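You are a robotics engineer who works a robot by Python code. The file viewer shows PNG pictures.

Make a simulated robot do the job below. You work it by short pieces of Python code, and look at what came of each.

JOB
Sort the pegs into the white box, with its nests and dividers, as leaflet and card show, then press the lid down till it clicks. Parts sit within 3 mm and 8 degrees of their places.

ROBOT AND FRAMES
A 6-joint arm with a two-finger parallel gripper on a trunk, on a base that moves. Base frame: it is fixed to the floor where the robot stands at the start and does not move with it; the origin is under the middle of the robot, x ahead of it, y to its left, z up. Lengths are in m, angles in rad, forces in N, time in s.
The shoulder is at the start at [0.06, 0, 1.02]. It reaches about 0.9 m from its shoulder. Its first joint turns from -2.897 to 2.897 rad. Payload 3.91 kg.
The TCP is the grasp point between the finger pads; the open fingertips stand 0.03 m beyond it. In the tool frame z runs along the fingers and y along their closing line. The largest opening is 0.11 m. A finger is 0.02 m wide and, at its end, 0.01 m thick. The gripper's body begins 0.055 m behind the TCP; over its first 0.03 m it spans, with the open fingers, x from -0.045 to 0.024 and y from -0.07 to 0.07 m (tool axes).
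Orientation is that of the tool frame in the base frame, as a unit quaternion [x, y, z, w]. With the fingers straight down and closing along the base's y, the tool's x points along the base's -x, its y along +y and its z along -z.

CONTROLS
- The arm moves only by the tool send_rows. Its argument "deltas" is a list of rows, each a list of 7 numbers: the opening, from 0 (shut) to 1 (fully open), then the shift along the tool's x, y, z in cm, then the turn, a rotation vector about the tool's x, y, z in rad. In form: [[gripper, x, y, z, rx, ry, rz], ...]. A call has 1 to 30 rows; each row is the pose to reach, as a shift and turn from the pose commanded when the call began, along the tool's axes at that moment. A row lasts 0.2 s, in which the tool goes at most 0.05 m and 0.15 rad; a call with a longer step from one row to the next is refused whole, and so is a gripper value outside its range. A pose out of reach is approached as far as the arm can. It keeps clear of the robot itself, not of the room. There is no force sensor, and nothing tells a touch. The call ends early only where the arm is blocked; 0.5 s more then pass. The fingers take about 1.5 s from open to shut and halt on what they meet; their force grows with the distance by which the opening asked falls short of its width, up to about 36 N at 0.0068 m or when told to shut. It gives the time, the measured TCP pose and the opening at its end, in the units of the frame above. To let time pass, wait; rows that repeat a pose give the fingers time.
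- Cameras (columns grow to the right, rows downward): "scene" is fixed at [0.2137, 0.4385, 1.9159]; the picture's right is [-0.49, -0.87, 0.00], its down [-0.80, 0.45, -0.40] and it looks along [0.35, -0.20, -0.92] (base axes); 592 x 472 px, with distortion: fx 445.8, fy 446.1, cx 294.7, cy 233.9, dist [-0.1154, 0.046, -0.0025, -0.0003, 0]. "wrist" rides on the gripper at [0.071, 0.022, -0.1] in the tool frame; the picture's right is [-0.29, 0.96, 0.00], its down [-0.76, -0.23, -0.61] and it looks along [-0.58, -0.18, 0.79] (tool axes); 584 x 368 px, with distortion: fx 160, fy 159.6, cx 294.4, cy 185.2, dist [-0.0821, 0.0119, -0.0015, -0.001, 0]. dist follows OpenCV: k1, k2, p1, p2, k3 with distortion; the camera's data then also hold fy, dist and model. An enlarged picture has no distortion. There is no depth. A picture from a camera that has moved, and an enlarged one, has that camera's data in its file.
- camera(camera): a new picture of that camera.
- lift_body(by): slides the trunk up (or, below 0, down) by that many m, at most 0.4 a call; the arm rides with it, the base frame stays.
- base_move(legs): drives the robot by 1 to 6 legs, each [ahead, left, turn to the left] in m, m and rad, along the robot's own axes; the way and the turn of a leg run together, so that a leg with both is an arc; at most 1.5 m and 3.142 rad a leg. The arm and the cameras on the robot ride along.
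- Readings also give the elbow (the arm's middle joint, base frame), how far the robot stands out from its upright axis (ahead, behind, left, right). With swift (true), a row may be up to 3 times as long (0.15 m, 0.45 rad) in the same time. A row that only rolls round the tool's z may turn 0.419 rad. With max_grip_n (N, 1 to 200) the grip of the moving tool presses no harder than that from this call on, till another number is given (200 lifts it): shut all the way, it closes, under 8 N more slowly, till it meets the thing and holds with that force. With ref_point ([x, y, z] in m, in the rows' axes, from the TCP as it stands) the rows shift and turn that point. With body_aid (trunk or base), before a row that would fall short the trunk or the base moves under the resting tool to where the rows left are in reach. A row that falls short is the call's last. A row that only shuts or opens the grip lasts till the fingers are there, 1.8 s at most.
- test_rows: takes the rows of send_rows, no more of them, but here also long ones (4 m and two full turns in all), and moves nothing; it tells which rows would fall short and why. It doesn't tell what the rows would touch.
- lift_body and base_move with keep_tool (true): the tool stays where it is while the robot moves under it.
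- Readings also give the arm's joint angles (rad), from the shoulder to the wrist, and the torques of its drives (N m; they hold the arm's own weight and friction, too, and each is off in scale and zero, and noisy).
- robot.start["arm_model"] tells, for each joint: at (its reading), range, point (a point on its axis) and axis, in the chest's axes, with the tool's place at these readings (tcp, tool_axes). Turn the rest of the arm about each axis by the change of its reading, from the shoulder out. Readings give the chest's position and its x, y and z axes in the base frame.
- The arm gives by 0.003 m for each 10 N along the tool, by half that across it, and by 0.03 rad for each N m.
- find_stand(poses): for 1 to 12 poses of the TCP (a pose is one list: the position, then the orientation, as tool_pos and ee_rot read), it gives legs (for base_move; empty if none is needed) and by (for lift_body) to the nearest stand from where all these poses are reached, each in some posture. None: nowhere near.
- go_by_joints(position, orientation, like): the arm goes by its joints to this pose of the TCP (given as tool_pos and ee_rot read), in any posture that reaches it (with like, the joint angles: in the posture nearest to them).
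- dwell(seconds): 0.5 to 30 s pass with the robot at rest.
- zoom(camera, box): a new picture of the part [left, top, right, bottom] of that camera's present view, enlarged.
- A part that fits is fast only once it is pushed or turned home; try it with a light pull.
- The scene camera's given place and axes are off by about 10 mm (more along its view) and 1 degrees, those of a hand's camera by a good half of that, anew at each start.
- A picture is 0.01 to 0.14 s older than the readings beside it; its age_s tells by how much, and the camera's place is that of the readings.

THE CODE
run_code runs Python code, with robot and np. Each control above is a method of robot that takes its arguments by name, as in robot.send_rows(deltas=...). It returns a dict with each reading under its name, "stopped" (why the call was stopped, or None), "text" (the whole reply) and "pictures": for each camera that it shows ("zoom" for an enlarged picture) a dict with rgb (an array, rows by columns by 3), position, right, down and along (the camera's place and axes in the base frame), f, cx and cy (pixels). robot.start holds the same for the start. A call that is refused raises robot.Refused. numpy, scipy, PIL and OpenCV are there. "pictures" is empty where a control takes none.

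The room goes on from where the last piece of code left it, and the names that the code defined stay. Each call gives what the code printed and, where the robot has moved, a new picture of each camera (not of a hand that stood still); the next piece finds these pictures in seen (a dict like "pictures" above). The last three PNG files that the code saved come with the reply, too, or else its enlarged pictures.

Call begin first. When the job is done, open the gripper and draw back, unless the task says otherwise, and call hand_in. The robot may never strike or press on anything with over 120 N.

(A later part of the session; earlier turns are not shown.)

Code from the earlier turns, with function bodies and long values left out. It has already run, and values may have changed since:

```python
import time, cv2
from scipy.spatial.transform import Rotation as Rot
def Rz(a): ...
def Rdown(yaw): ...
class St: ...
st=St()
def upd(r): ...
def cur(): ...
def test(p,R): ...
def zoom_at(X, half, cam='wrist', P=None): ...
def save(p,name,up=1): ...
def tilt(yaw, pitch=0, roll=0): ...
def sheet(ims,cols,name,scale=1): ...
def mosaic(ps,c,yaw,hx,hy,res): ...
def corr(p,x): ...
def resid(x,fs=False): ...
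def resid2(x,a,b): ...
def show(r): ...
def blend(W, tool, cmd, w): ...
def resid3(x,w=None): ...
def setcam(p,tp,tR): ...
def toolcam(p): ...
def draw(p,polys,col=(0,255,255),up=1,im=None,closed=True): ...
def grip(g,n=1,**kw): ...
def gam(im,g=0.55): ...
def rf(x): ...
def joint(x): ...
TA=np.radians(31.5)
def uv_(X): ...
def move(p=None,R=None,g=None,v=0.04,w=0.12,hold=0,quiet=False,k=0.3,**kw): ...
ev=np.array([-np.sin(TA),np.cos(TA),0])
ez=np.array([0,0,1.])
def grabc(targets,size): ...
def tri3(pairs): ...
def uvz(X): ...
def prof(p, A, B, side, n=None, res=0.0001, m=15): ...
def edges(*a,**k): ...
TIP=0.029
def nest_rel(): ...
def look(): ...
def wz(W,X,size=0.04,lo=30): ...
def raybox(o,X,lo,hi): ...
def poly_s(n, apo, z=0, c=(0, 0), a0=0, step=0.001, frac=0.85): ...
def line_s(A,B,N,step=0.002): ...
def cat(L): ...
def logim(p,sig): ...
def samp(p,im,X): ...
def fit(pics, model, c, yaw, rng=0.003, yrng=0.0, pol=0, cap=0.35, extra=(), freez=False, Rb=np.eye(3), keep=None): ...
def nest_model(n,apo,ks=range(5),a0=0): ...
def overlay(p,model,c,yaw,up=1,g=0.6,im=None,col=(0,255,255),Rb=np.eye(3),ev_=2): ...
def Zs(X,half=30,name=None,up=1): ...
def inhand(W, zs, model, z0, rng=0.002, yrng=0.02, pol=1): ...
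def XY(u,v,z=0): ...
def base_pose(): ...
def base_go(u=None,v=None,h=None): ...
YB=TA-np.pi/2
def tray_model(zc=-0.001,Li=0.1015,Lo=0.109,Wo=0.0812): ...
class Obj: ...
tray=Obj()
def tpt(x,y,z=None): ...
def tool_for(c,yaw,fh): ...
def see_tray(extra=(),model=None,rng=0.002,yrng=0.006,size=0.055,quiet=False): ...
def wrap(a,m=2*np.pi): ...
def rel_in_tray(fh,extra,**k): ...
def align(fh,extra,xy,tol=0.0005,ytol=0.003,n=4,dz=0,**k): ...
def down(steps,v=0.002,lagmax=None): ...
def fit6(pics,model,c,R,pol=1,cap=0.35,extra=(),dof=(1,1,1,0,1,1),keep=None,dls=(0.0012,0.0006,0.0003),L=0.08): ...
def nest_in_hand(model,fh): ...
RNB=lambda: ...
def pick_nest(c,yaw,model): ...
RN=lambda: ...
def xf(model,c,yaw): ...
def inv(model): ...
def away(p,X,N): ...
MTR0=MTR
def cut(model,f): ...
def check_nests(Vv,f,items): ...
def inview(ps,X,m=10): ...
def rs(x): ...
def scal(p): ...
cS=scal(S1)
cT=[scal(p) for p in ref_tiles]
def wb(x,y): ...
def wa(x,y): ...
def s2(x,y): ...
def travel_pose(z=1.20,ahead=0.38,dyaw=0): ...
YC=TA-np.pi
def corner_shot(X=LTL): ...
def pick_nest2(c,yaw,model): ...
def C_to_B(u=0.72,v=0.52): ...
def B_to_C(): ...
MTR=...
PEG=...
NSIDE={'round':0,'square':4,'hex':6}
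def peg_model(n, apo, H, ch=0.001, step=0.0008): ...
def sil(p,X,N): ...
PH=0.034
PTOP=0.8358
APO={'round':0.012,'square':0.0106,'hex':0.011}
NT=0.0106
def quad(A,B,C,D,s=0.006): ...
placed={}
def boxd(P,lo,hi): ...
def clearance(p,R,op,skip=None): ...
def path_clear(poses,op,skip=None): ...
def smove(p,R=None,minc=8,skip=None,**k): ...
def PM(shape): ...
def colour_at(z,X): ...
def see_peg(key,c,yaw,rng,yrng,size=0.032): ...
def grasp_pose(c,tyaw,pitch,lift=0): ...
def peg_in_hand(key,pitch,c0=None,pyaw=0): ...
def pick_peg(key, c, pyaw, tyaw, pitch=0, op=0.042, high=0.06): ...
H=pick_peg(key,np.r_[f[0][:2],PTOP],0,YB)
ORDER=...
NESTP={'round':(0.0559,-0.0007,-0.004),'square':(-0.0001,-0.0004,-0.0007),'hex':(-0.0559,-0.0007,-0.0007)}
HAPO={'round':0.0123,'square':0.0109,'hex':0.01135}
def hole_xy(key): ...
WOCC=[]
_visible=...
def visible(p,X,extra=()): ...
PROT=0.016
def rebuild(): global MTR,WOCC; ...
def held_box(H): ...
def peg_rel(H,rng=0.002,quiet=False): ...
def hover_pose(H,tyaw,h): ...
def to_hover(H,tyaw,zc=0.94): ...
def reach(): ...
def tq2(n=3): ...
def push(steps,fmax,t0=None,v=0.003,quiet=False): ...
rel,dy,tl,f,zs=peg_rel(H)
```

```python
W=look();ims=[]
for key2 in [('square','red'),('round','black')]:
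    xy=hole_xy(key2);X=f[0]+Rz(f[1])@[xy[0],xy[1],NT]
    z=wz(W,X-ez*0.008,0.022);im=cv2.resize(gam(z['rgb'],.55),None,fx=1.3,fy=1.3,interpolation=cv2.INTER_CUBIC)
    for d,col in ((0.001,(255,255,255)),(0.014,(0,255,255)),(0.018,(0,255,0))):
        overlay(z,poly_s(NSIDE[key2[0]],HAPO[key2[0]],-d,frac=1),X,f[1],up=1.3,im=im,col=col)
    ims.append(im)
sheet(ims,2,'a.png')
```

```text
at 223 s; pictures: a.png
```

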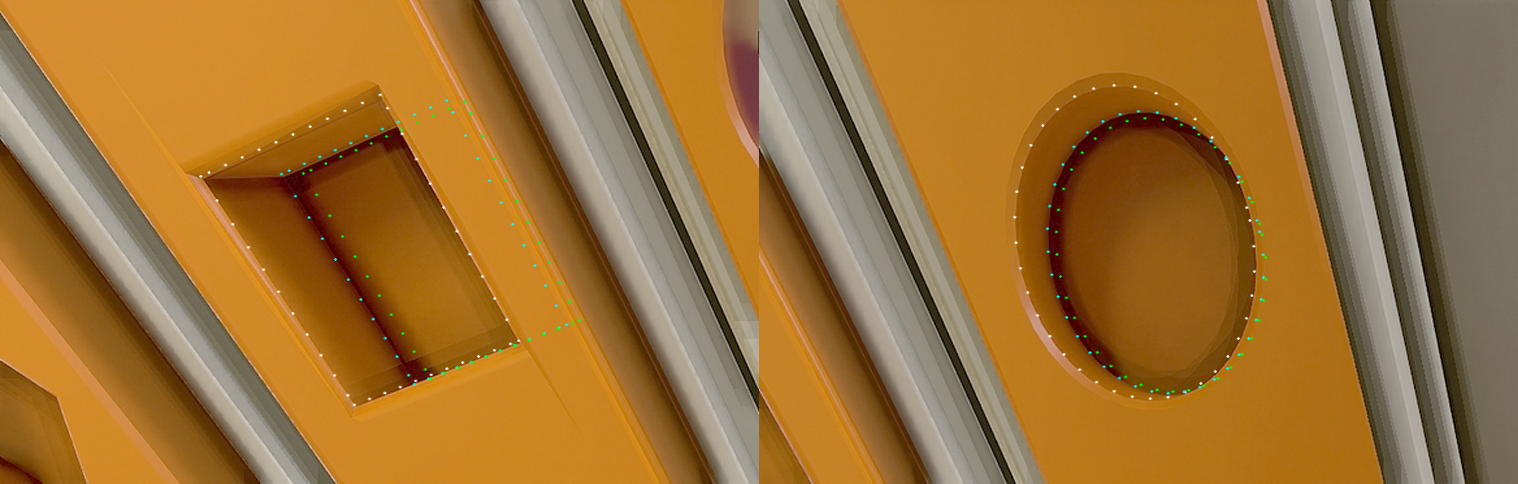

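```python
PROT=0.020;DEPTH=0.014
def release(H):
    move(st.cp+ez*0.0025,k=0,v=0.002,quiet=True)
    grip((2*APO[H['key'][0]]+0.007)/0.11,2)
    move(st.cp+ez*0.03,v=0.008,k=0,quiet=True)
    placed[H['key']]=True;rebuild()
    smove([st.cp[0],st.cp[1],0.94],v=0.025,hold=1)
release(H)
GD=0.014
def peg_in_hand(key,pitch,c0=None,pyaw=0,freez=False):
    W=look();Rt=tilt(0,pitch);c0=Rt[:,2]*TIP+ez*GD if c0 is None else c0
    z=wz(W,W['tp']+W['tR']@Rt.T@(c0-ez*0.017),0.028);q=setcam(z,np.zeros(3),Rt)
    f=fit([q],PM(key[0]),c0,pyaw,rng=0.002,yrng=0 if key[0]=='round' else 0.03,keep=sil,cap=0.5,freez=freez)
    print('  in hand',((f[0]-Rt[:,2]*TIP-ez*GD)*1000).round(1),'yaw',np.degrees(f[1]-pyaw).round(1),round(f[2],2),f[3],'opening',W['op'])
    return f,q
def pick_peg(key,c,pyaw,tyaw,pitch=0,op=0.042,high=0.06):
    sym={'round':2*np.pi,'square':np.pi/2,'hex':np.pi/3}[key[0]]
    p,R=grasp_pose(c,tyaw,pitch,high)
    if np.linalg.norm((st.cp-p)[:2])>0.03: smove([p[0],p[1],max(st.cp[2],0.95)],R,g=op/0.11,skip=key,v=0.035)
    smove(p,R,g=op/0.11,skip=key,hold=1,v=0.025)
    f,z=see_peg(key,c,pyaw,0.009,0.15);assert f[2]>0.6,'peg not found'
    def ty(f): return tyaw if key[0]=='round' else tyaw+wrap(f[1]-(tyaw+np.pi/2),sym)
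    p,R=grasp_pose(f[0],ty(f),pitch,GD+0.006+0.011*abs(np.sin(pitch)));smove(p,R,skip=key,hold=1,v=0.015,minc=4)
    f,z=see_peg(key,f[0],f[1],0.003,0.05);assert f[2]>0.6,'peg moved'
    p,R=grasp_pose(f[0],ty(f),pitch);smove(p,R,skip=key,hold=1,v=0.008,minc=3,k=0)
    f2,z=see_peg(key,f[0],f[1],0.002,0.03);assert f2[2]>0.5,'peg moved'
    e=f2[0]-f[0]+(p-z['tp']);e[2]=0
    if np.linalg.norm(e)>0.0008: move(st.cp+e*0.8,k=0,hold=1,quiet=True)
    r=grip(0.0,2,max_grip_n=25)
    assert abs(r['opening']-2*APO[key[0]])<0.003,r['opening']
    W=look();zt=(W['tp'][2]*2+z['tp'][2]+st.cp[2])/4
    move(st.cp+ez*0.012,v=0.006,k=0,quiet=True)
    c0=tilt(0,pitch)[:,2]*TIP;c0[2]=PTOP-zt
    fh,q=peg_in_hand(key,pitch,c0,pyaw=np.pi/2);assert fh[2]>0.55
    return dict(key=key,c=fh[0],yaw=fh[1],pitch=pitch,img=overlay(q,PM(key[0]),fh[0],fh[1]))
def insert(H,rel):
    h=rel[2];d=h+DEPTH
    F,t0=push([h+0.001,h+0.004,h+0.008,d-0.002,d+0.001,d+0.003,d+0.0045,d+0.006],8)
    rel,dy,tl,f,zs=peg_rel(H)
    return rel[2]<-DEPTH+0.0012,zs
def do_place(H,tyaw):
    rel,f,zs=to_hover(H,tyaw)
    ok,zs=insert(H,rel)
    sheet([H['img'],gam(zs[0]['rgb'],.7)],2,'a.png',0.8)
    assert ok,'not fully down'
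    release(H)
key=('round','yellow')
H=pick_peg(key,XY(*PEG[key],PTOP),0,YB-0.3)
do_place(H,YB)
```

```text
peg ('round', 'yellow') uv [ 0.3943 -0.0983] yaw -31.5 score 0.82 92 rgb [165. 124.   0.]
  peg ('round', 'yellow') uv [ 0.3943 -0.0977] yaw -31.5 score 0.77 93 rgb [146. 109.   0.]
  peg ('round', 'yellow') uv [ 0.3947 -0.0972] yaw -31.5 score 0.79 92 rgb [140. 103.   0.]
  in hand [ 0.6  0.1 -0.9] yaw 0.0 0.77 67 opening 0.0228
  peg foot to hole mm [-1.3  0.5 31.1] yaw 0.0 tilt [0. 1.] | tray [0.7698 0.0116 0.8225] 31.3 0.88 1456
  peg foot to hole mm [0.3 0.7 3.4] yaw 0.0 tilt [1. 2.] | tray [0.7703 0.0106 0.8228] 31.29 0.86 1365
  peg foot to hole mm [ 1.  -0.   3.6] yaw 0.0 tilt [-0.  2.] | tray [0.7696 0.0102 0.8222] 31.28 0.86 1379
  peg foot to hole mm [ 0.2 -0.5  3.7] yaw 0.0 tilt [0. 2.] | tray [0.7702 0.0107 0.8227] 31.25 0.85 1376
  cmd:went/force 5:6.1/1N 8:8.6/-1N 12:12.6/1N 16:16.7/-0N 19:19.0/3N 21:19.1/12N
  peg foot to hole mm [ -0.2  -0.2 -13.1] yaw 0.0 tilt [-2. -0.] | tray [0.7693 0.0099 0.821 ] 31.18 0.81 1302
at 251 s; pictures: scene, wrist, a.png
```

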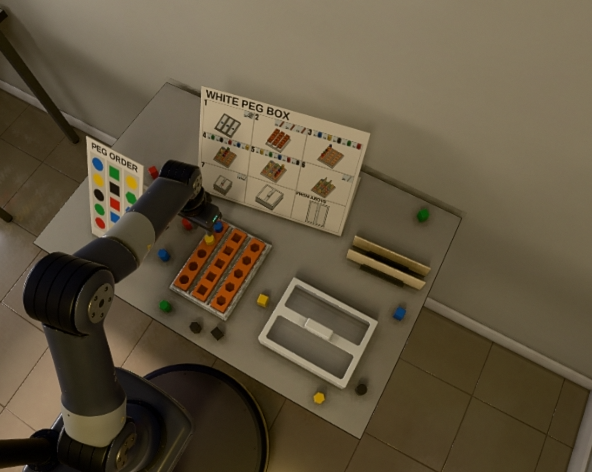

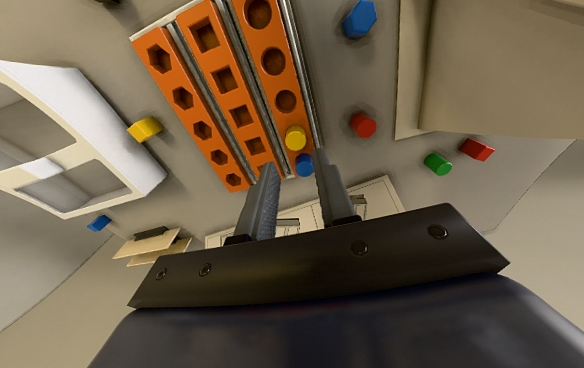

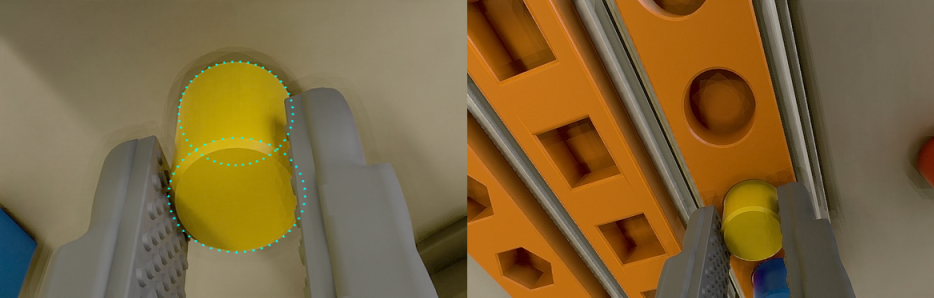

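```python
key=('round','black')
H=pick_peg(key,XY(*PEG[key],PTOP),0,YB-1.25)
do_place(H,YB)
```

```text
peg ('round', 'black') uv [0.3216 0.1135] yaw -31.5 score 0.83 92 rgb [30. 23.  5.]
  peg ('round', 'black') uv [0.3219 0.1128] yaw -31.5 score 0.78 93 rgb [21. 15.  3.]
  peg ('round', 'black') uv [0.321  0.1126] yaw -31.5 score 0.82 93 rgb [24. 17.  3.]
  in hand [ 0.7 -0.1 -0.2] yaw 0.0 0.65 75 opening 0.0224
  peg foot to hole mm [-0.7 -0.8 30.9] yaw 0.0 tilt [-1. -0.] | tray [0.7701 0.0102 0.8226] 31.23 0.84 1339
  peg foot to hole mm [ 0.7 -0.3  2.7] yaw 0.0 tilt [-2.  0.] | tray [0.7697 0.0097 0.8214] 31.26 0.82 1285
  peg foot to hole mm [ 0.6 -0.5  2.9] yaw 0.0 tilt [-2.  0.] | tray [0.7698 0.0098 0.8214] 31.25 0.82 1293
  peg foot to hole mm [-0.7  0.1  3.1] yaw 0.0 tilt [-1.  0.] | tray [0.7702 0.0101 0.822 ] 31.23 0.82 1277
  peg foot to hole mm [ 0.9 -0.   2.5] yaw 0.0 tilt [-2.  0.] | tray [0.7693 0.0102 0.821 ] 31.23 0.82 1285
  peg foot to hole mm [-0.5 -0.   3. ] yaw 0.0 tilt [-1. -0.] | tray [0.7708 0.0106 0.8223] 31.21 0.82 1283
  cmd:went/force 4:4.8/-2N 7:6.2/1N 11:10.9/0N 15:14.4/1N 18:16.9/4N 20:16.9/5N 22:17.0/10N
  peg foot to hole mm [ -0.7  -0.4 -13.7] yaw 0.0 tilt [-3. -3.] | tray [0.7696 0.0109 0.8224] 31.23 0.8 1229
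at 279 s; pictures: scene, wrist, a.png
```

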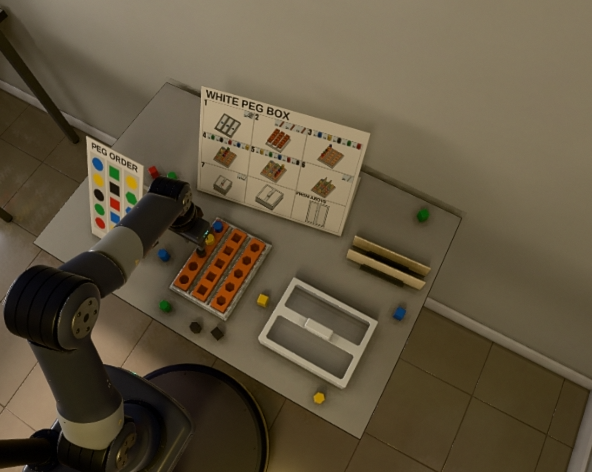

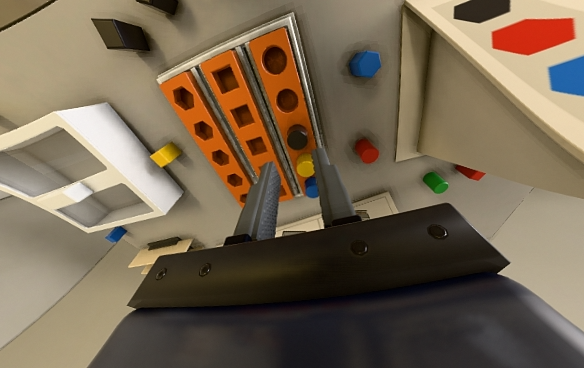

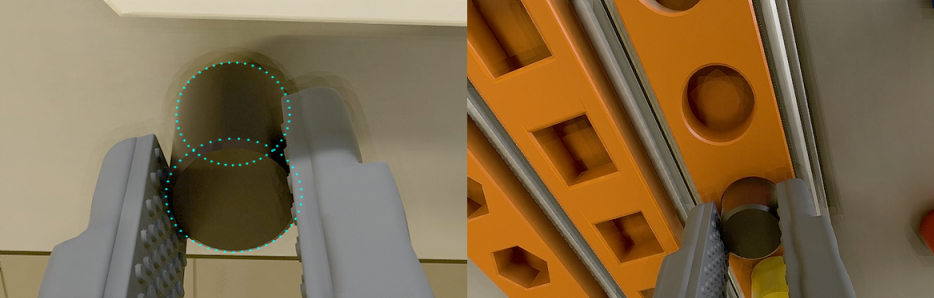

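```python
smove(XY(0.62,0.0,0.98),Rdown(YB),hold=1)
tp,tR=cur();wc=tp-tR[:,2]*0.205
b=base_pose();sh=np.r_[b[:2],0]+Rz(b[2])@[0.06,0,0];fw=wc-sh;fw[2]=0;fw/=np.linalg.norm(fw);lf=np.cross(ez,fw)
z=scal(zoom_at(wc-ez*0.04,50,'scene',cS));im=cv2.resize(gam(z['rgb'],.55),None,fx=1.6,fy=1.6,interpolation=cv2.INTER_CUBIC)
a=np.linspace(0,2*np.pi,40)
for s_,col in ((-0.05,(0,255,255)),(0.04,(255,255,0))):
    draw(z,[wc+lf*s_+0.042*(np.outer(np.cos(a),fw)+np.outer(np.sin(a),ez)),[wc+lf*s_]],col,1.6,im)
C=np.array([[x,y,zz] for zz in (-.122,) for x,y in ((-.045,-.066),(-.045,.066),(.027,.066),(.027,-.066))]);draw(z,[tp+C@tR.T],(0,255,0),1.6,im)
save(im,'a.png')
for key in [('round','green'),('square','red')]:
    for d in range(-180,180,30):
        p,R=grasp_pose(XY(*PEG[key],PTOP),YC+np.radians(d),0)
        print(d,path_clear([(p,R),(p+ez*0.07,R)],0.042,key),end='; ')
    print()
```

```text
-180 (28, 'card'); -150 (22, 'card'); -120 (2, 'leaflet'); -90 (8, ('square', 'red')); -60 (8, ('square', 'red')); -30 (20, ('square', 'red')); 0 (22, 'leaflet'); 30 (27, 'card'); 60 (14, 'card'); 90 (5, 'card'); 120 (0, 'card'); 150 (10, 'card'); 
-180 (17, 'card'); -150 (12, 'card'); -120 (16, ('round', 'green')); -90 (8, ('round', 'green')); -60 (8, ('round', 'green')); -30 (12, 'card'); 0 (17, 'card'); 30 (17, 'card'); 60 (4, 'card'); 90 (0, 'card'); 120 (0, 'card'); 150 (2, 'card');
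at 282 s; pictures: scene, wrist, a.png
```

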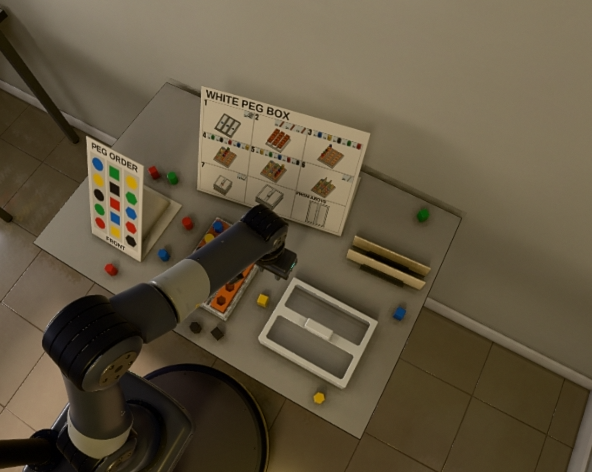

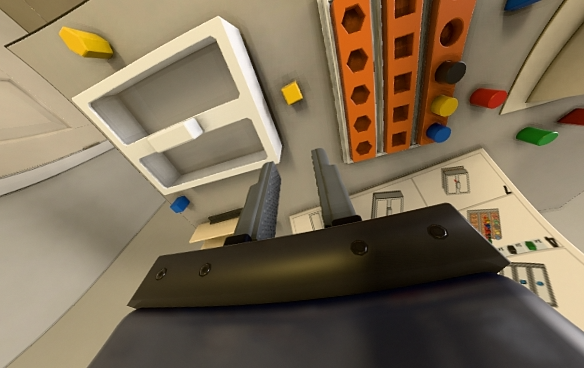

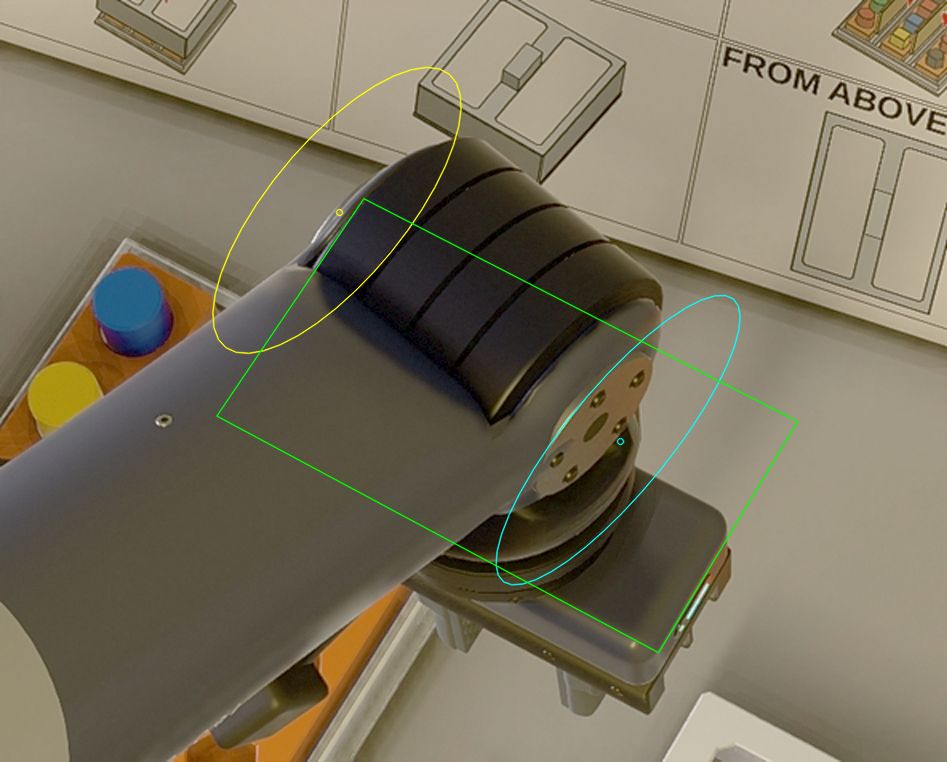

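```python
smove(XY(0.66,0.10,1.10));B_to_C()
smove(XY(1.19,-0.19,1.10),Rdown(YC+0.2))
smove(XY(1.16,-0.18,0.95),Rdown(YC+0.2))
key=('round','green')
H=pick_peg(key,XY(*PEG[key],PTOP),0,YC+0.2)
smove(st.cp+ez*0.05,skip=key,v=0.02)
smove(XY(1.17,-0.18,0.96),skip=key,v=0.025)
smove(XY(1.19,-0.18,1.15),skip=key,v=0.03)
save(H['img'],'a.png')
```

```text
base uv [0.7233 0.6085] heading -58.3 stopped None t 286.4
base uv [1.6204 0.6037] heading -149.4 stopped None t 294.9
base uv [1.6294 0.1916] heading -148.4 stopped None t 297.7
base uv [ 1.6031 -0.0637] heading -148.6 stopped None t 299.8
base uv [ 1.5692 -0.1086] heading -148.6 stopped None t 301.0
  peg ('round', 'green') uv [ 1.0289 -0.1432] yaw -31.5 score 0.81 92 rgb [15. 82. 10.]
  peg ('round', 'green') uv [ 1.0304 -0.1424] yaw -31.5 score 0.8 93 rgb [ 9. 56.  4.]
  peg ('round', 'green') uv [ 1.0297 -0.1425] yaw -31.5 score 0.79 92 rgb [12. 61.  6.]
  in hand [ 0.2  0.1 -0.3] yaw 0.0 0.72 69 opening 0.0228
at 317 s; pictures: scene, wrist, a.png
```

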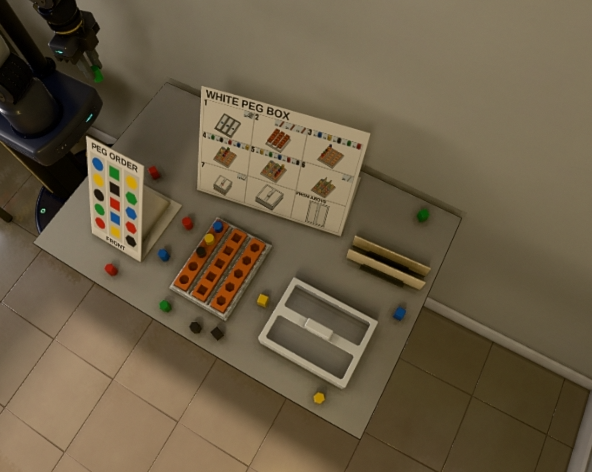

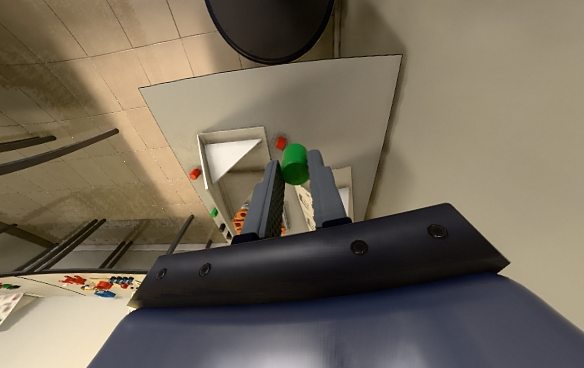

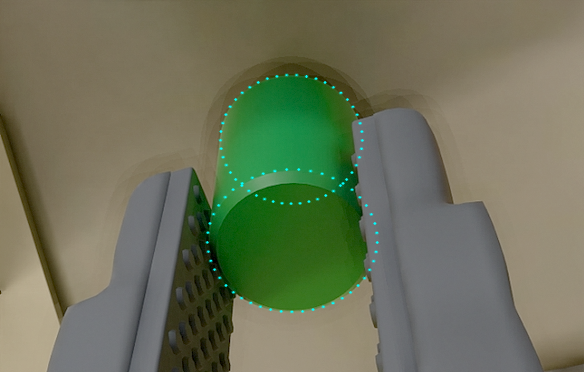

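```python
def recheck(H):
    fh,q=peg_in_hand(H['key'],H['pitch'],H['c'],H['yaw']);assert fh[2]>0.5
    H['c']=fh[0];H['yaw']=fh[1]
C_to_B()
smove(XY(0.78,0.10,1.0),Rdown(YB),skip=key);recheck(H)
do_place(H,YB)
key=('round','red')
for pitch in (0,-0.2,-0.3,0.2,0.3):
    print(pitch,end=': ')
    for d in range(-120,150,30):
        p,R=grasp_pose(XY(*PEG[key],PTOP),YB+np.radians(d),pitch)
        print(d,path_clear([(p,R),(p+ez*0.07,R)],0.042,key),end='; ')
    print()
```

```text
base uv [ 1.6303 -0.0407] heading -148.5 stopped None t 319.3
base uv [1.6267 0.5997] heading -59.0 stopped None t 326.5
base uv [0.7267 0.6186] heading -59.9 stopped None t 331.3
base uv [0.7214 0.5196] heading -58.4 stopped None t 332.8
  in hand [ 0.3  0.2 -0.3] yaw 0.0 0.85 68 opening 0.0228
  peg foot to hole mm [-0.8  1.3 28.9] yaw 0.0 tilt [5. 2.] | tray [0.7706 0.0098 0.8226] 31.31 0.86 1087
  peg foot to hole mm [-0.5 -0.4  4.8] yaw 0.0 tilt [5. 2.] | tray [0.7704 0.0111 0.8228] 31.33 0.85 1025
  cmd:went/force 6:7.4/1N 9:8.9/2N 13:14.2/2N 17:17.3/2N 20:19.4/4N 22:19.5/5N 23:19.6/11N
  peg foot to hole mm [ -0.9  -0.  -13.4] yaw 0.0 tilt [ 5. -3.] | tray [0.7699 0.0092 0.8231] 31.38 0.82 975
0: -120 (0, 'card'); -90 (0, 'card'); -60 (0, 'card'); -30 (0, 'card'); 0 (0, 'card'); 30 (0, 'card'); 60 (0, 'card'); 90 (0, 'card'); 120 (0, 'card'); 
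-0.2: -120 (0, 'card'); -90 (0, 'card'); -60 (0, 'card'); -30 (0, 'card'); 0 (0, 'card'); 30 (0, 'card'); 60 (0, 'card'); 90 (23, 'card'); 120 (31, 'card'); 
-0.3: -120 (0, 'card'); -90 (0, 'card'); -60 (0, 'card'); -30 (0, 'card'); 0 (0, 'card'); 30 (0, 'card'); 60 (2, 'card'); 90 (32, 'card'); 120 (45, 'card'); 
0.2: -120 (9, 'card'); -90 (0, 'card'); -60 (0, 'card'); -30 (0, 'card'); 0 (0, 'card'); 30 (0, 'card'); 60 (0, 'card'); 90 (0, 'card'); 120 (0, 'card'); 
0.3: -120 (15, 'card'); -90 (0, 'card'); -60 (0, 'card'); -30 (0, 'card'); 0 (0, 'card'); 30 (0, 'card'); 60 (0, 'card'); 90 (0, 'card'); 120 (0, 'card');
at 347 s; pictures: scene, wrist, a.png
```

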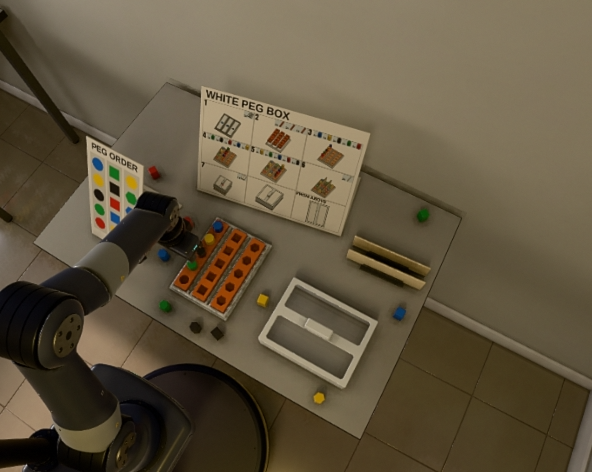

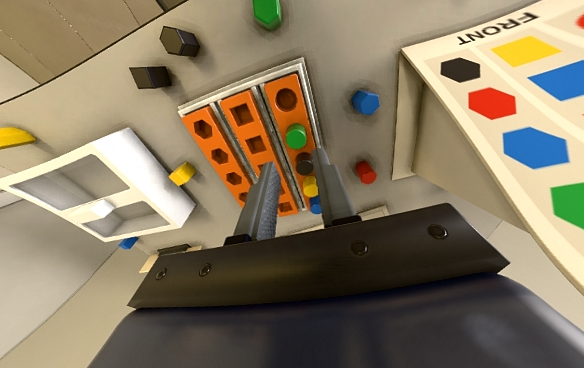

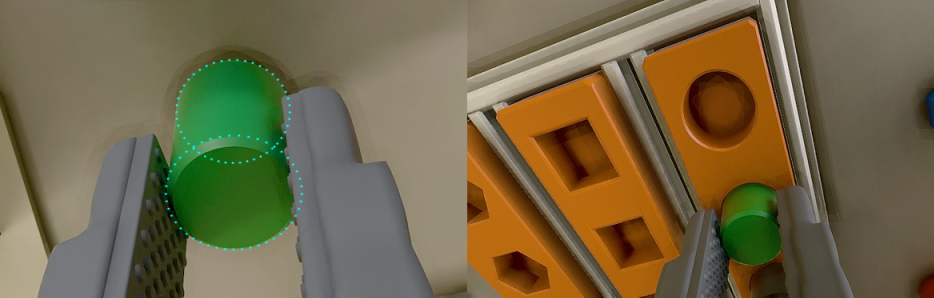

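```python
GD=0.012
ty=YB+np.radians(105)
smove(XY(0.82,-0.03,0.95),tilt(ty,-0.25),skip=key)
H=pick_peg(key,XY(*PEG[key],PTOP),0,ty,pitch=-0.25)
smove(st.cp+ez*0.04,skip=key,v=0.02)
smove(XY(0.83,-0.03,0.945),skip=key,v=0.025)
do_place(H,YB)
GD=0.014
```

```text
peg ('round', 'red') uv [ 0.9116 -0.0472] yaw -31.5 score 0.68 92 rgb [100.  19.   2.]
  peg ('round', 'red') uv [ 0.9114 -0.0469] yaw -31.5 score 0.75 94 rgb [93. 19.  2.]
  peg ('round', 'red') uv [ 0.9103 -0.0474] yaw -31.5 score 0.61 94 rgb [94. 19.  3.]
  in hand [ 0.6  0.2 -0.2] yaw 0.0 0.72 70 opening 0.0225
  peg foot to hole mm [ 0.1  1.2 29.3] yaw 0.0 tilt [-3.  4.] | tray [0.7697 0.0104 0.8219] 31.22 0.8 698
  peg foot to hole mm [-0.8  0.5  3.9] yaw 0.0 tilt [-3.  4.] | tray [0.7705 0.011  0.8225] 31.18 0.79 562
  peg foot to hole mm [-0.9  0.6  4.1] yaw 0.0 tilt [-3.  3.] | tray [0.7705 0.011  0.8226] 31.14 0.79 559
  peg foot to hole mm [ 0.2 -0.5  3.9] yaw 0.0 tilt [-4.  4.] | tray [0.7694 0.0105 0.8229] 31.17 0.79 569
  cmd:went/force 5:4.1/2N 8:5.9/6N 12:12.9/-0N 16:15.2/-0N 19:18.9/-0N 21:19.0/3N 22:19.1/8N
  peg foot to hole mm [ -0.1  -0.2 -13.7] yaw 0.0 tilt [-6.  6.] | tray [0.7698 0.0107 0.823 ] 31.19 0.77 497
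at 376 s; pictures: scene, wrist, a.png
```

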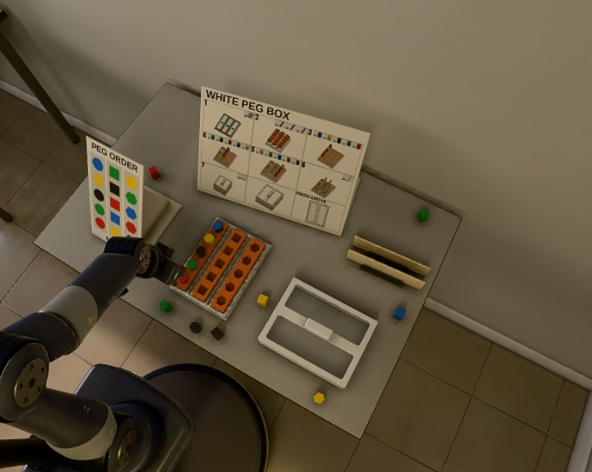

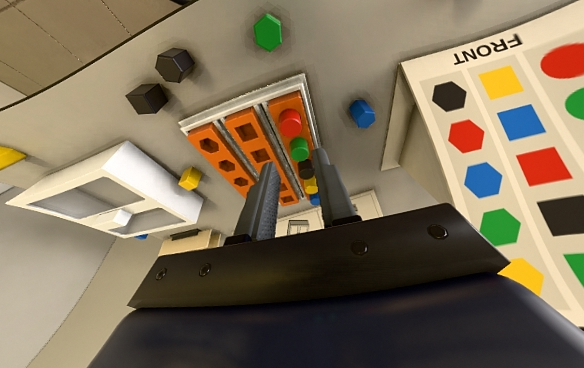

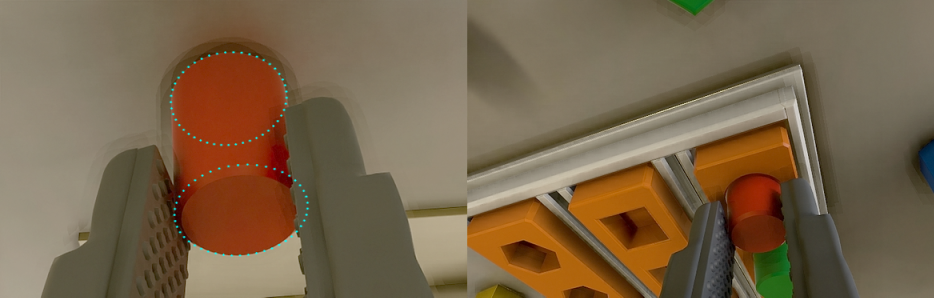

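```python
PYAW={}
for key in PEG:
    if key in placed: continue
    c=XY(*PEG[key],PTOP);ps=inview(cT,c,25);sym=np.pi/2 if key[0]=='square' else np.pi/3
    f=fit(ps[:1],PM(key[0]),c,TA,rng=0.005,yrng=sym/2,keep=sil,cap=0.4)
    PYAW[key]=f[1];print(key,uv_(f[0]),np.degrees(f[1]-TA).round(0),round(f[2],2))
def B_to_A():
    travel_pose(1.15);b=base_pose();u=uv_(b[:2])[0]
    base_go(u,0.61);base_go(-0.08,0.61,0.0);base_go(-0.08,0.2);base_go(-0.04,-0.05,0.0)
def A_to_B(u=0.72,v=0.52):
    travel_pose(1.15,0.38,0)
    base_go(-0.08,0.0);base_go(-0.08,0.61,YB);base_go(u,0.61);base_go(u,v,YB)
smove(XY(0.75,0.12,1.05),Rdown(YB));B_to_A()
key=('square','green')
for d in range(4):
    ty=PYAW[key]+d*np.pi/2;p,R=grasp_pose(XY(*PEG[key],PTOP),ty,0)
    print(np.degrees(wrap(ty)).round(),path_clear([(p,R),(p+ez*0.1,R)],0.042,key))
```

```text
('hex', 'yellow') [0.3932 0.1783] -19.0 0.86
('square', 'black') [0.6814 0.1675] -19.0 0.85
('hex', 'black') [0.7363 0.182 ] 1.0 0.85
('hex', 'green') [0.8334 0.1754] -15.0 0.64
('hex', 'blue') [0.9183 0.0648] 9.0 0.78
('hex', 'red') [1.0176 0.1677] 11.0 0.77
('square', 'yellow') [0.6259 0.0407] 9.0 0.73
('square', 'blue') [ 0.3136 -0.0937] -0.0 0.77
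('square', 'green') [ 0.3687 -0.3723] 50.0 0.63
('square', 'red') [ 1.094  -0.1272] -29.0 0.68
base uv [0.724  0.6114] heading -58.6 stopped None t 380.0
base uv [-0.0837  0.6087] heading 0.8 stopped None t 386.8
base uv [-0.0852  0.1979] heading 0.2 stopped None t 389.2
base uv [-0.0394 -0.0478] heading -0.2 stopped None t 391.2
81.0 (3, 'wall')
171.0 (0, 'wall')
-99.0 (6, 'wall')
-9.0 (5, 'wall')
at 391 s; pictures: scene, wrist
```

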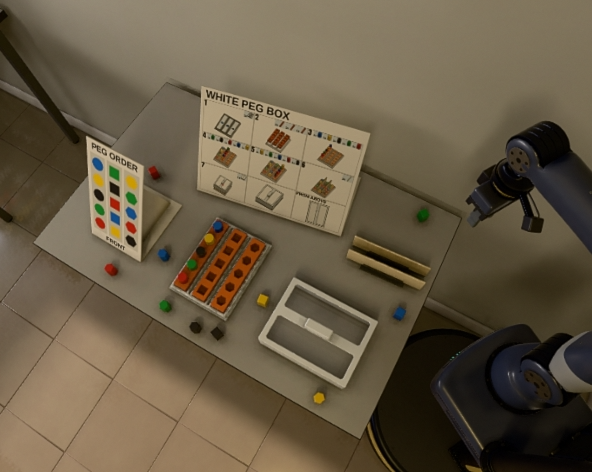

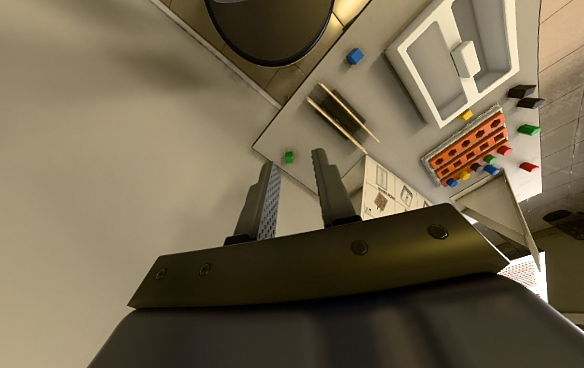

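```python
ty=PYAW[key]-np.pi/2;ty=wrap(ty);print(np.degrees(ty))
for pitch in (-0.2,-0.25,-0.3):
    p,R=grasp_pose(XY(*PEG[key],PTOP),ty,pitch);print(pitch,path_clear([(p,R),(p+ez*0.1,R)],0.042,key))
GD=0.0115;pitch=-0.3
p,R=grasp_pose(XY(*PEG[key],PTOP),ty,pitch,0.12)
smove(p+ev*0.05,R,g=0.38);print(test(p-ez*0.12,R)['text'])
p,R=grasp_pose(XY(*PEG[key],PTOP),ty,pitch,0.06);smove(p,R,hold=1,v=0.02,skip=key)
W=look();z=wz(W,XY(*PEG[key],PTOP-0.015),0.03)
for apo in (0.0100,0.0103,0.0106,0.0109):
    f=fit([z],peg_model(4,apo,PH,0.0013),XY(*PEG[key],PTOP),PYAW[key],rng=0.007,yrng=0.15,keep=sil,cap=0.5);print(apo,uv_(f[0]),np.degrees(f[1]-TA).round(1),round(f[2],3))
f=fit([z],PM('square'),XY(*PEG[key],PTOP),PYAW[key],rng=0.007,yrng=0.15,keep=sil,cap=0.5)
save(overlay(z,PM('square'),f[0],f[1],up=1.5),'a.png')
```

```text
-8.992724220803707
-0.2 (14, 'wall')
-0.25 (16, 'wall')
-0.3 (18, 'wall')
every row is in reach
0.01 [ 0.3688 -0.3713] 49.2 0.69
0.0103 [ 0.3688 -0.3714] 48.9 0.793
0.0106 [ 0.3687 -0.3714] 49.0 0.638
0.0109 [ 0.3687 -0.3706] 48.9 0.618
at 395 s; pictures: scene, wrist, a.png
```

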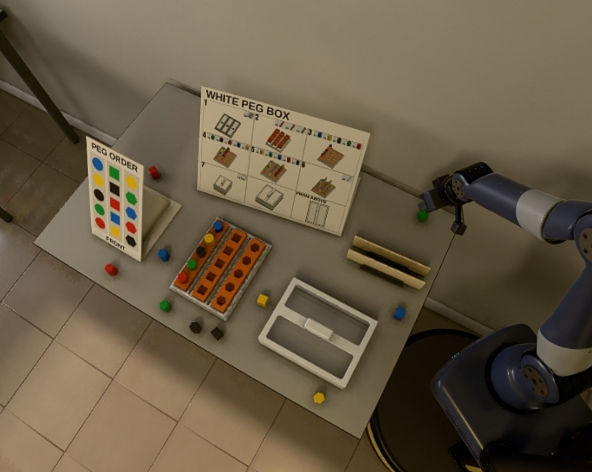

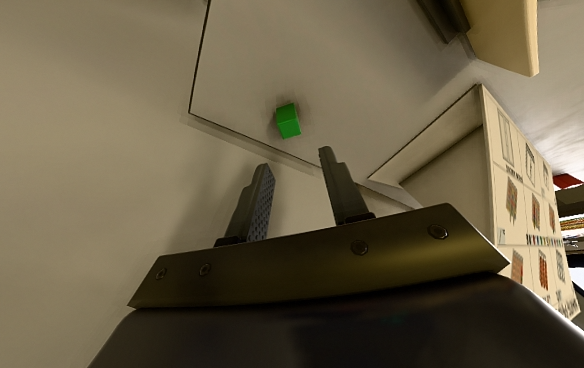

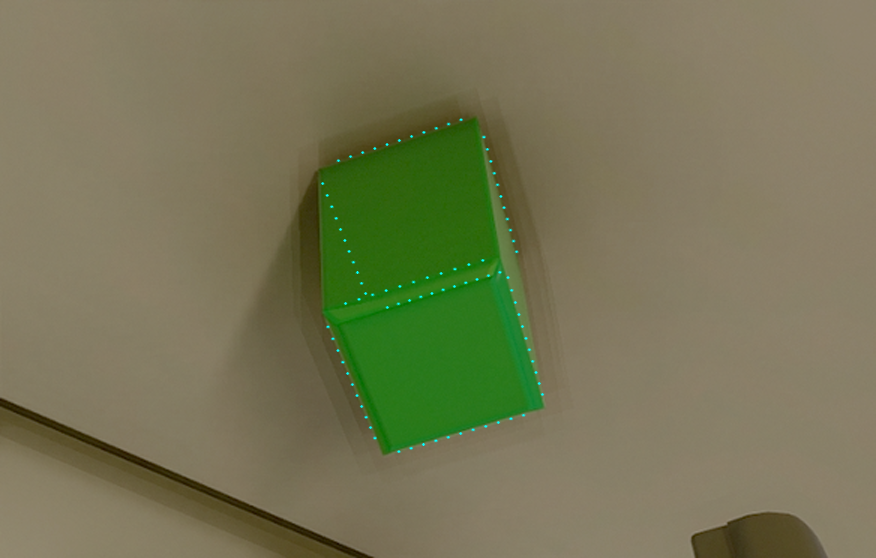

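```python
APO['square']=0.0104
H=pick_peg(key,f[0],f[1],ty,pitch=-0.3)
smove(st.cp+ez*0.05+ev*0.02,skip=key,v=0.02)
smove(st.cp+ez*0.12+ev*0.08,skip=key,v=0.03)
save(H['img'],'a.png')
A_to_B()
smove(XY(0.77,0.08,1.0),tilt(YB,H['pitch']),skip=key);recheck(H)
```

```text
peg ('square', 'green') uv [ 0.3679 -0.371 ] yaw 48.8 score 0.76 84 rgb [13. 76.  7.]
  peg ('square', 'green') uv [ 0.3691 -0.3712] yaw 48.9 score 0.77 84 rgb [15. 69.  5.]
  peg ('square', 'green') uv [ 0.3672 -0.3694] yaw 47.0 score 0.65 84 rgb [15. 52.  3.]
  in hand [ 0.3 -0.8  1.1] yaw -1.7 0.76 55 opening 0.02
base uv [-0.0887 -0.0019] heading -0.1 stopped None t 406.8
base uv [-0.0795  0.6039] heading -58.3 stopped None t 412.7
base uv [0.7243 0.6175] heading -57.5 stopped None t 417.0
base uv [0.7235 0.5193] heading -59.0 stopped None t 418.5
  in hand [0.3 0.2 1.1] yaw 1.3 0.84 54 opening 0.02
at 420 s; pictures: scene, wrist, a.png
```

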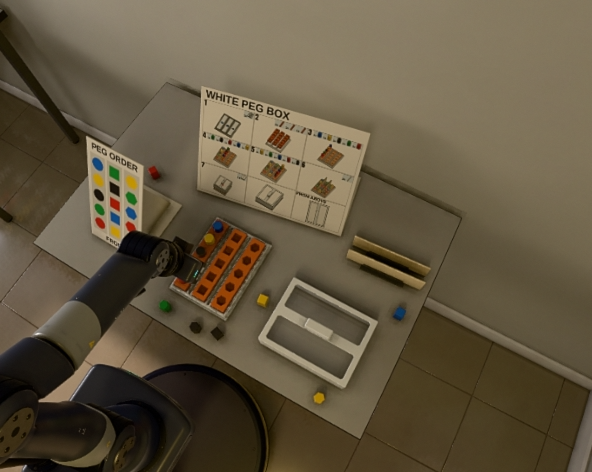

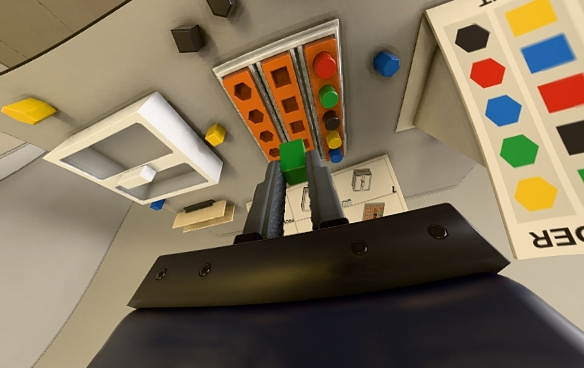

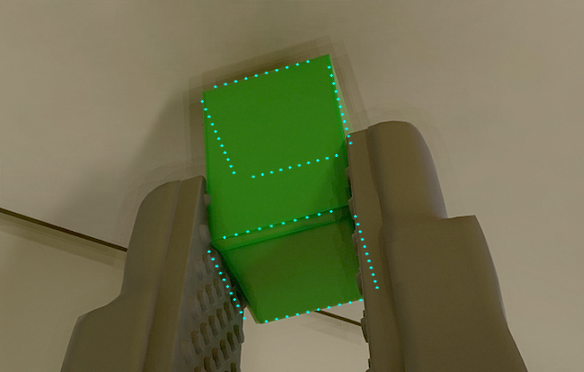

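```python
def peg_in_hand(key,pitch,c0=None,pyaw=0,freez=False):
    W=look();Rt=tilt(0,pitch);c0=Rt[:,2]*TIP+ez*GD if c0 is None else np.array(c0)
    z=wz(W,W['tp']+W['tR']@Rt.T@(c0-ez*0.017),0.028);q=setcam(z,np.zeros(3),Rt)
    f=fit([q],PM(key[0]),c0,np.pi/2,rng=0.002,yrng=0,keep=sil,cap=0.5)
    print('  in hand',((f[0]-Rt[:,2]*TIP-ez*GD)*1000).round(1),round(f[2],2),f[3],'opening',W['op'])
    if key[0]!='round':
        assert abs(f[0][1])<0.0015; f[0][1]=0.0001
    return f,q
APO['square']=0.0105
recheck(H)
do_place(H,YB)
GD=0.014
```

```text
in hand [0.4 0.1 1.1] 0.83 54 opening 0.02
  peg foot to hole mm [-0.7  1.6 30.7] yaw 0.2 tilt [1. 0.] | tray [0.7701 0.0108 0.8222] 31.28 0.78 983
  peg foot to hole mm [0.3 0.3 3.8] yaw 0.2 tilt [2. 0.] | tray [0.7699 0.0105 0.8214] 31.28 0.87 769
  cmd:went/force 5:4.2/-0N 8:6.9/0N 12:10.9/-1N 16:14.3/-1N 19:16.1/2N 21:16.2/7N 22:16.2/9N
  peg foot to hole mm [  0.5   0.2 -12.9] yaw 0.2 tilt [-2. -1.] | tray [0.7688 0.0096 0.8223] 31.22 0.78 797
at 432 s; pictures: scene, wrist, a.png
```

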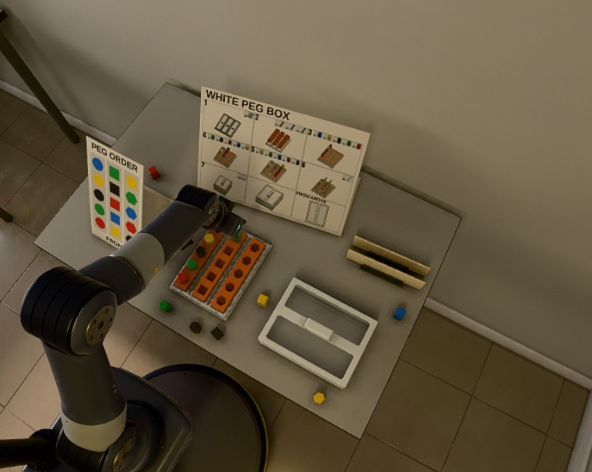

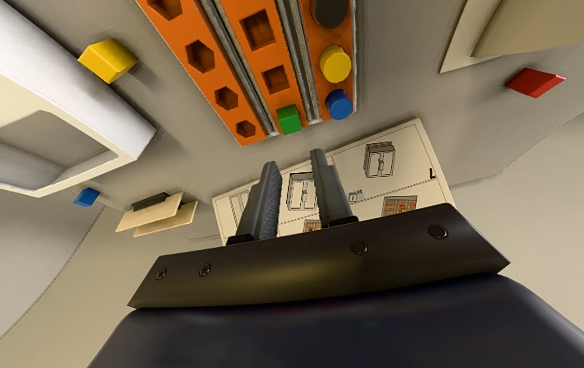

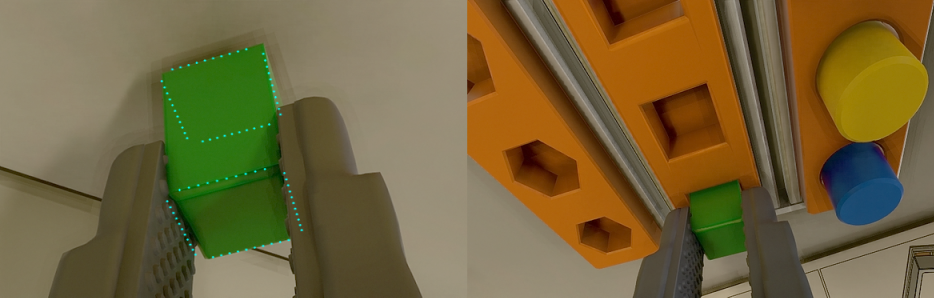

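```python
def best_yaw(key,pref,pitch=0,up=0.1):
    n=NSIDE[key[0]];out=[]
    for d in range(n):
        ty=pref+wrap(PYAW[key]+d*2*np.pi/n-np.pi/2-pref);p,R=grasp_pose(XY(*PEG[key],PTOP),ty,pitch)
        out.append((round(float(np.degrees(ty-pref))),path_clear([(p,R),(p+ez*up,R)],0.042,key)))
    print(key,sorted(out));return out
key=('square','black');best_yaw(key,YB)
ty=PYAW[key]-np.pi/2
smove(XY(0.72,0.08,0.95),Rdown(ty))
p,R=grasp_pose(XY(*PEG[key],PTOP),ty,0);t=test(p,R)['text'];print(t)
if 'every row' in t:
    H=pick_peg(key,XY(*PEG[key],PTOP),PYAW[key],ty)
    do_place(H,YB)
```

```text
('square', 'black') [(-109, (23, ('hex', 'black'))), (-19, (10, ('hex', 'black'))), (71, (23, ('hex', 'black'))), (161, (10, ('hex', 'black')))]
every row is in reach
  peg ('square', 'black') uv [0.6844 0.162 ] yaw -18.7 score 0.89 84 rgb [29. 22.  6.]
  peg ('square', 'black') uv [0.6845 0.1637] yaw -18.8 score 0.79 84 rgb [25. 19.  3.]
  peg ('square', 'black') uv [0.6831 0.1626] yaw -19.0 score 0.81 84 rgb [23. 17.  3.]
  in hand [-0.3 -0.7 -0.1] 0.73 47 opening 0.0197
  peg foot to hole mm [-0.4  0.8 31.2] yaw -0.2 tilt [-1.  1.] | tray [0.7695 0.0103 0.8229] 31.13 0.85 1045
  peg foot to hole mm [-0.4 -0.2  4.2] yaw -0.2 tilt [-1.  2.] | tray [0.77   0.0102 0.8222] 31.18 0.81 929
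  cmd:went/force 5:5.6/0N 8:7.6/-0N 12:12.2/-0N 16:16.8/-1N 19:17.3/7N 21:16.8/12N
  peg foot to hole mm [ -0.3   0.2 -12.4] yaw -0.3 tilt [-2.  0.] | tray [0.7697 0.0101 0.8223] 31.27 0.79 833
Traceback (most recent call last):
  File "code68", line 14, in <module>
    do_place(H,YB)
    ~~~~~~~~^^^^^^
  File "code58", line 46, in do_place
    assert ok,'not fully down'
           ^^
AssertionError: not fully down
at 451 s; pictures: scene, wrist, a.png
```

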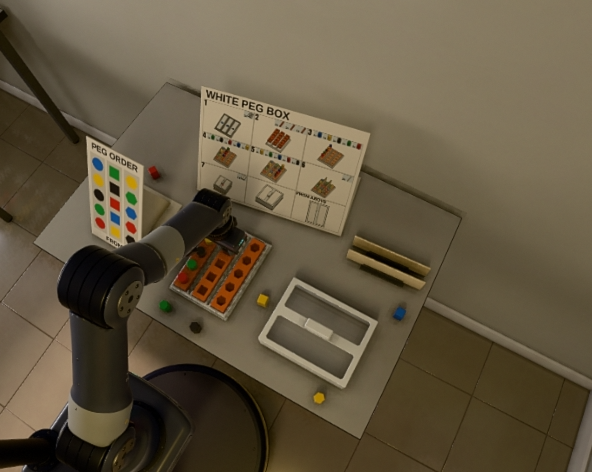

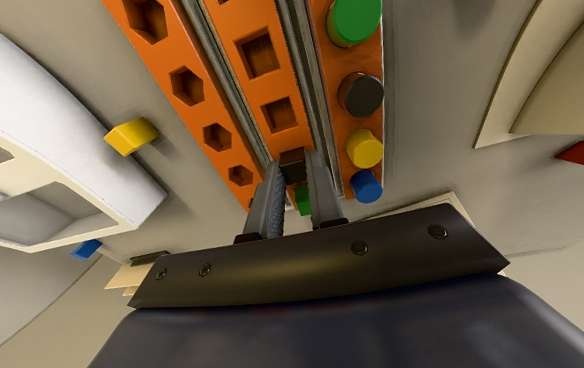

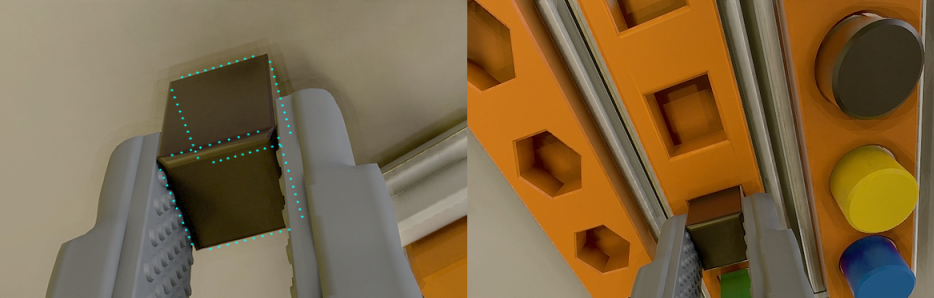

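```python
release(H)
def survey_views(poses):
    out=[]
    for p,R in poses:
        smove(p,R,hold=1,g=1.0,minc=5)
        f,V=see_tray(['W'],quiet=True,size=0.05)
        # express the pictures in the tray's own estimate, so that pose noise drops out
        Rc=Rz(tray.yaw-f[1])
        for z in V['zs']:
            tp=tray.c+Rc@(z['tp']-f[0]);out.append(setcam(z,tp,Rc@z['tR']))
    return out
def top_model(sh): return cat([poly_s(NSIDE[sh],APO[sh],-0.0013,step=0.0008,frac=0.8)])
def far(p,X,N):
    d=X-p['position'];return (d*N).sum(1)/np.linalg.norm(d,axis=1)>0.02
def peg_heights(zs,keys=None):
    for k in (keys or placed):
        xy=hole_xy(k);c=tpt(xy[0],xy[1],tray.c[2]+NT+0.020)
        f=fit(inview(zs,c,20),top_model(k[0]),c,tray.yaw+np.pi/2,rng=0.001,yrng=0 if k[0]=='round' else 0.02,keep=far,cap=0.4,freez=True)
        print(k,((f[0]-c)@Rz(tray.yaw)*1000).round(1),np.degrees(f[1]-tray.yaw-np.pi/2).round(1),round(f[2],2),f[3])
zsv=survey_views([(tpt(-0.05,-0.02,0.93),Rdown(YB)),(tpt(0.04,0.03,0.94),Rdown(YB-0.5)),(tpt(-0.03,0.0,0.93),Rdown(YB+1.4))])
peg_heights(zsv)
ims=[gam(mosaic(zsv[i*4:i*4+4],tpt(0,0,0.853),tray.yaw,0.1,0.12,0.0005)[0],.8) for i in range(3)];sheet(ims,3,'a.png')
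```

```text
('round', 'blue') [ 0.  -0.5  0.1] -0.0 0.89 97
('round', 'yellow') [-0.4 -0.7 -0.2] -0.0 0.93 129
('round', 'black') [-0.3 -0.2 -0.1] -0.0 0.81 146
('round', 'green') [-0.1 -0.1 -0.4] -0.0 0.85 149
('round', 'red') [ 0.6 -0.4 -0.3] -0.0 0.67 68
('square', 'green') [-0.  -0.8 -0.4] -0.8 0.97 137
('square', 'black') [-0.4 -0.5 -0.3] -0.1 0.98 185
at 461 s; pictures: scene, wrist, a.png
```

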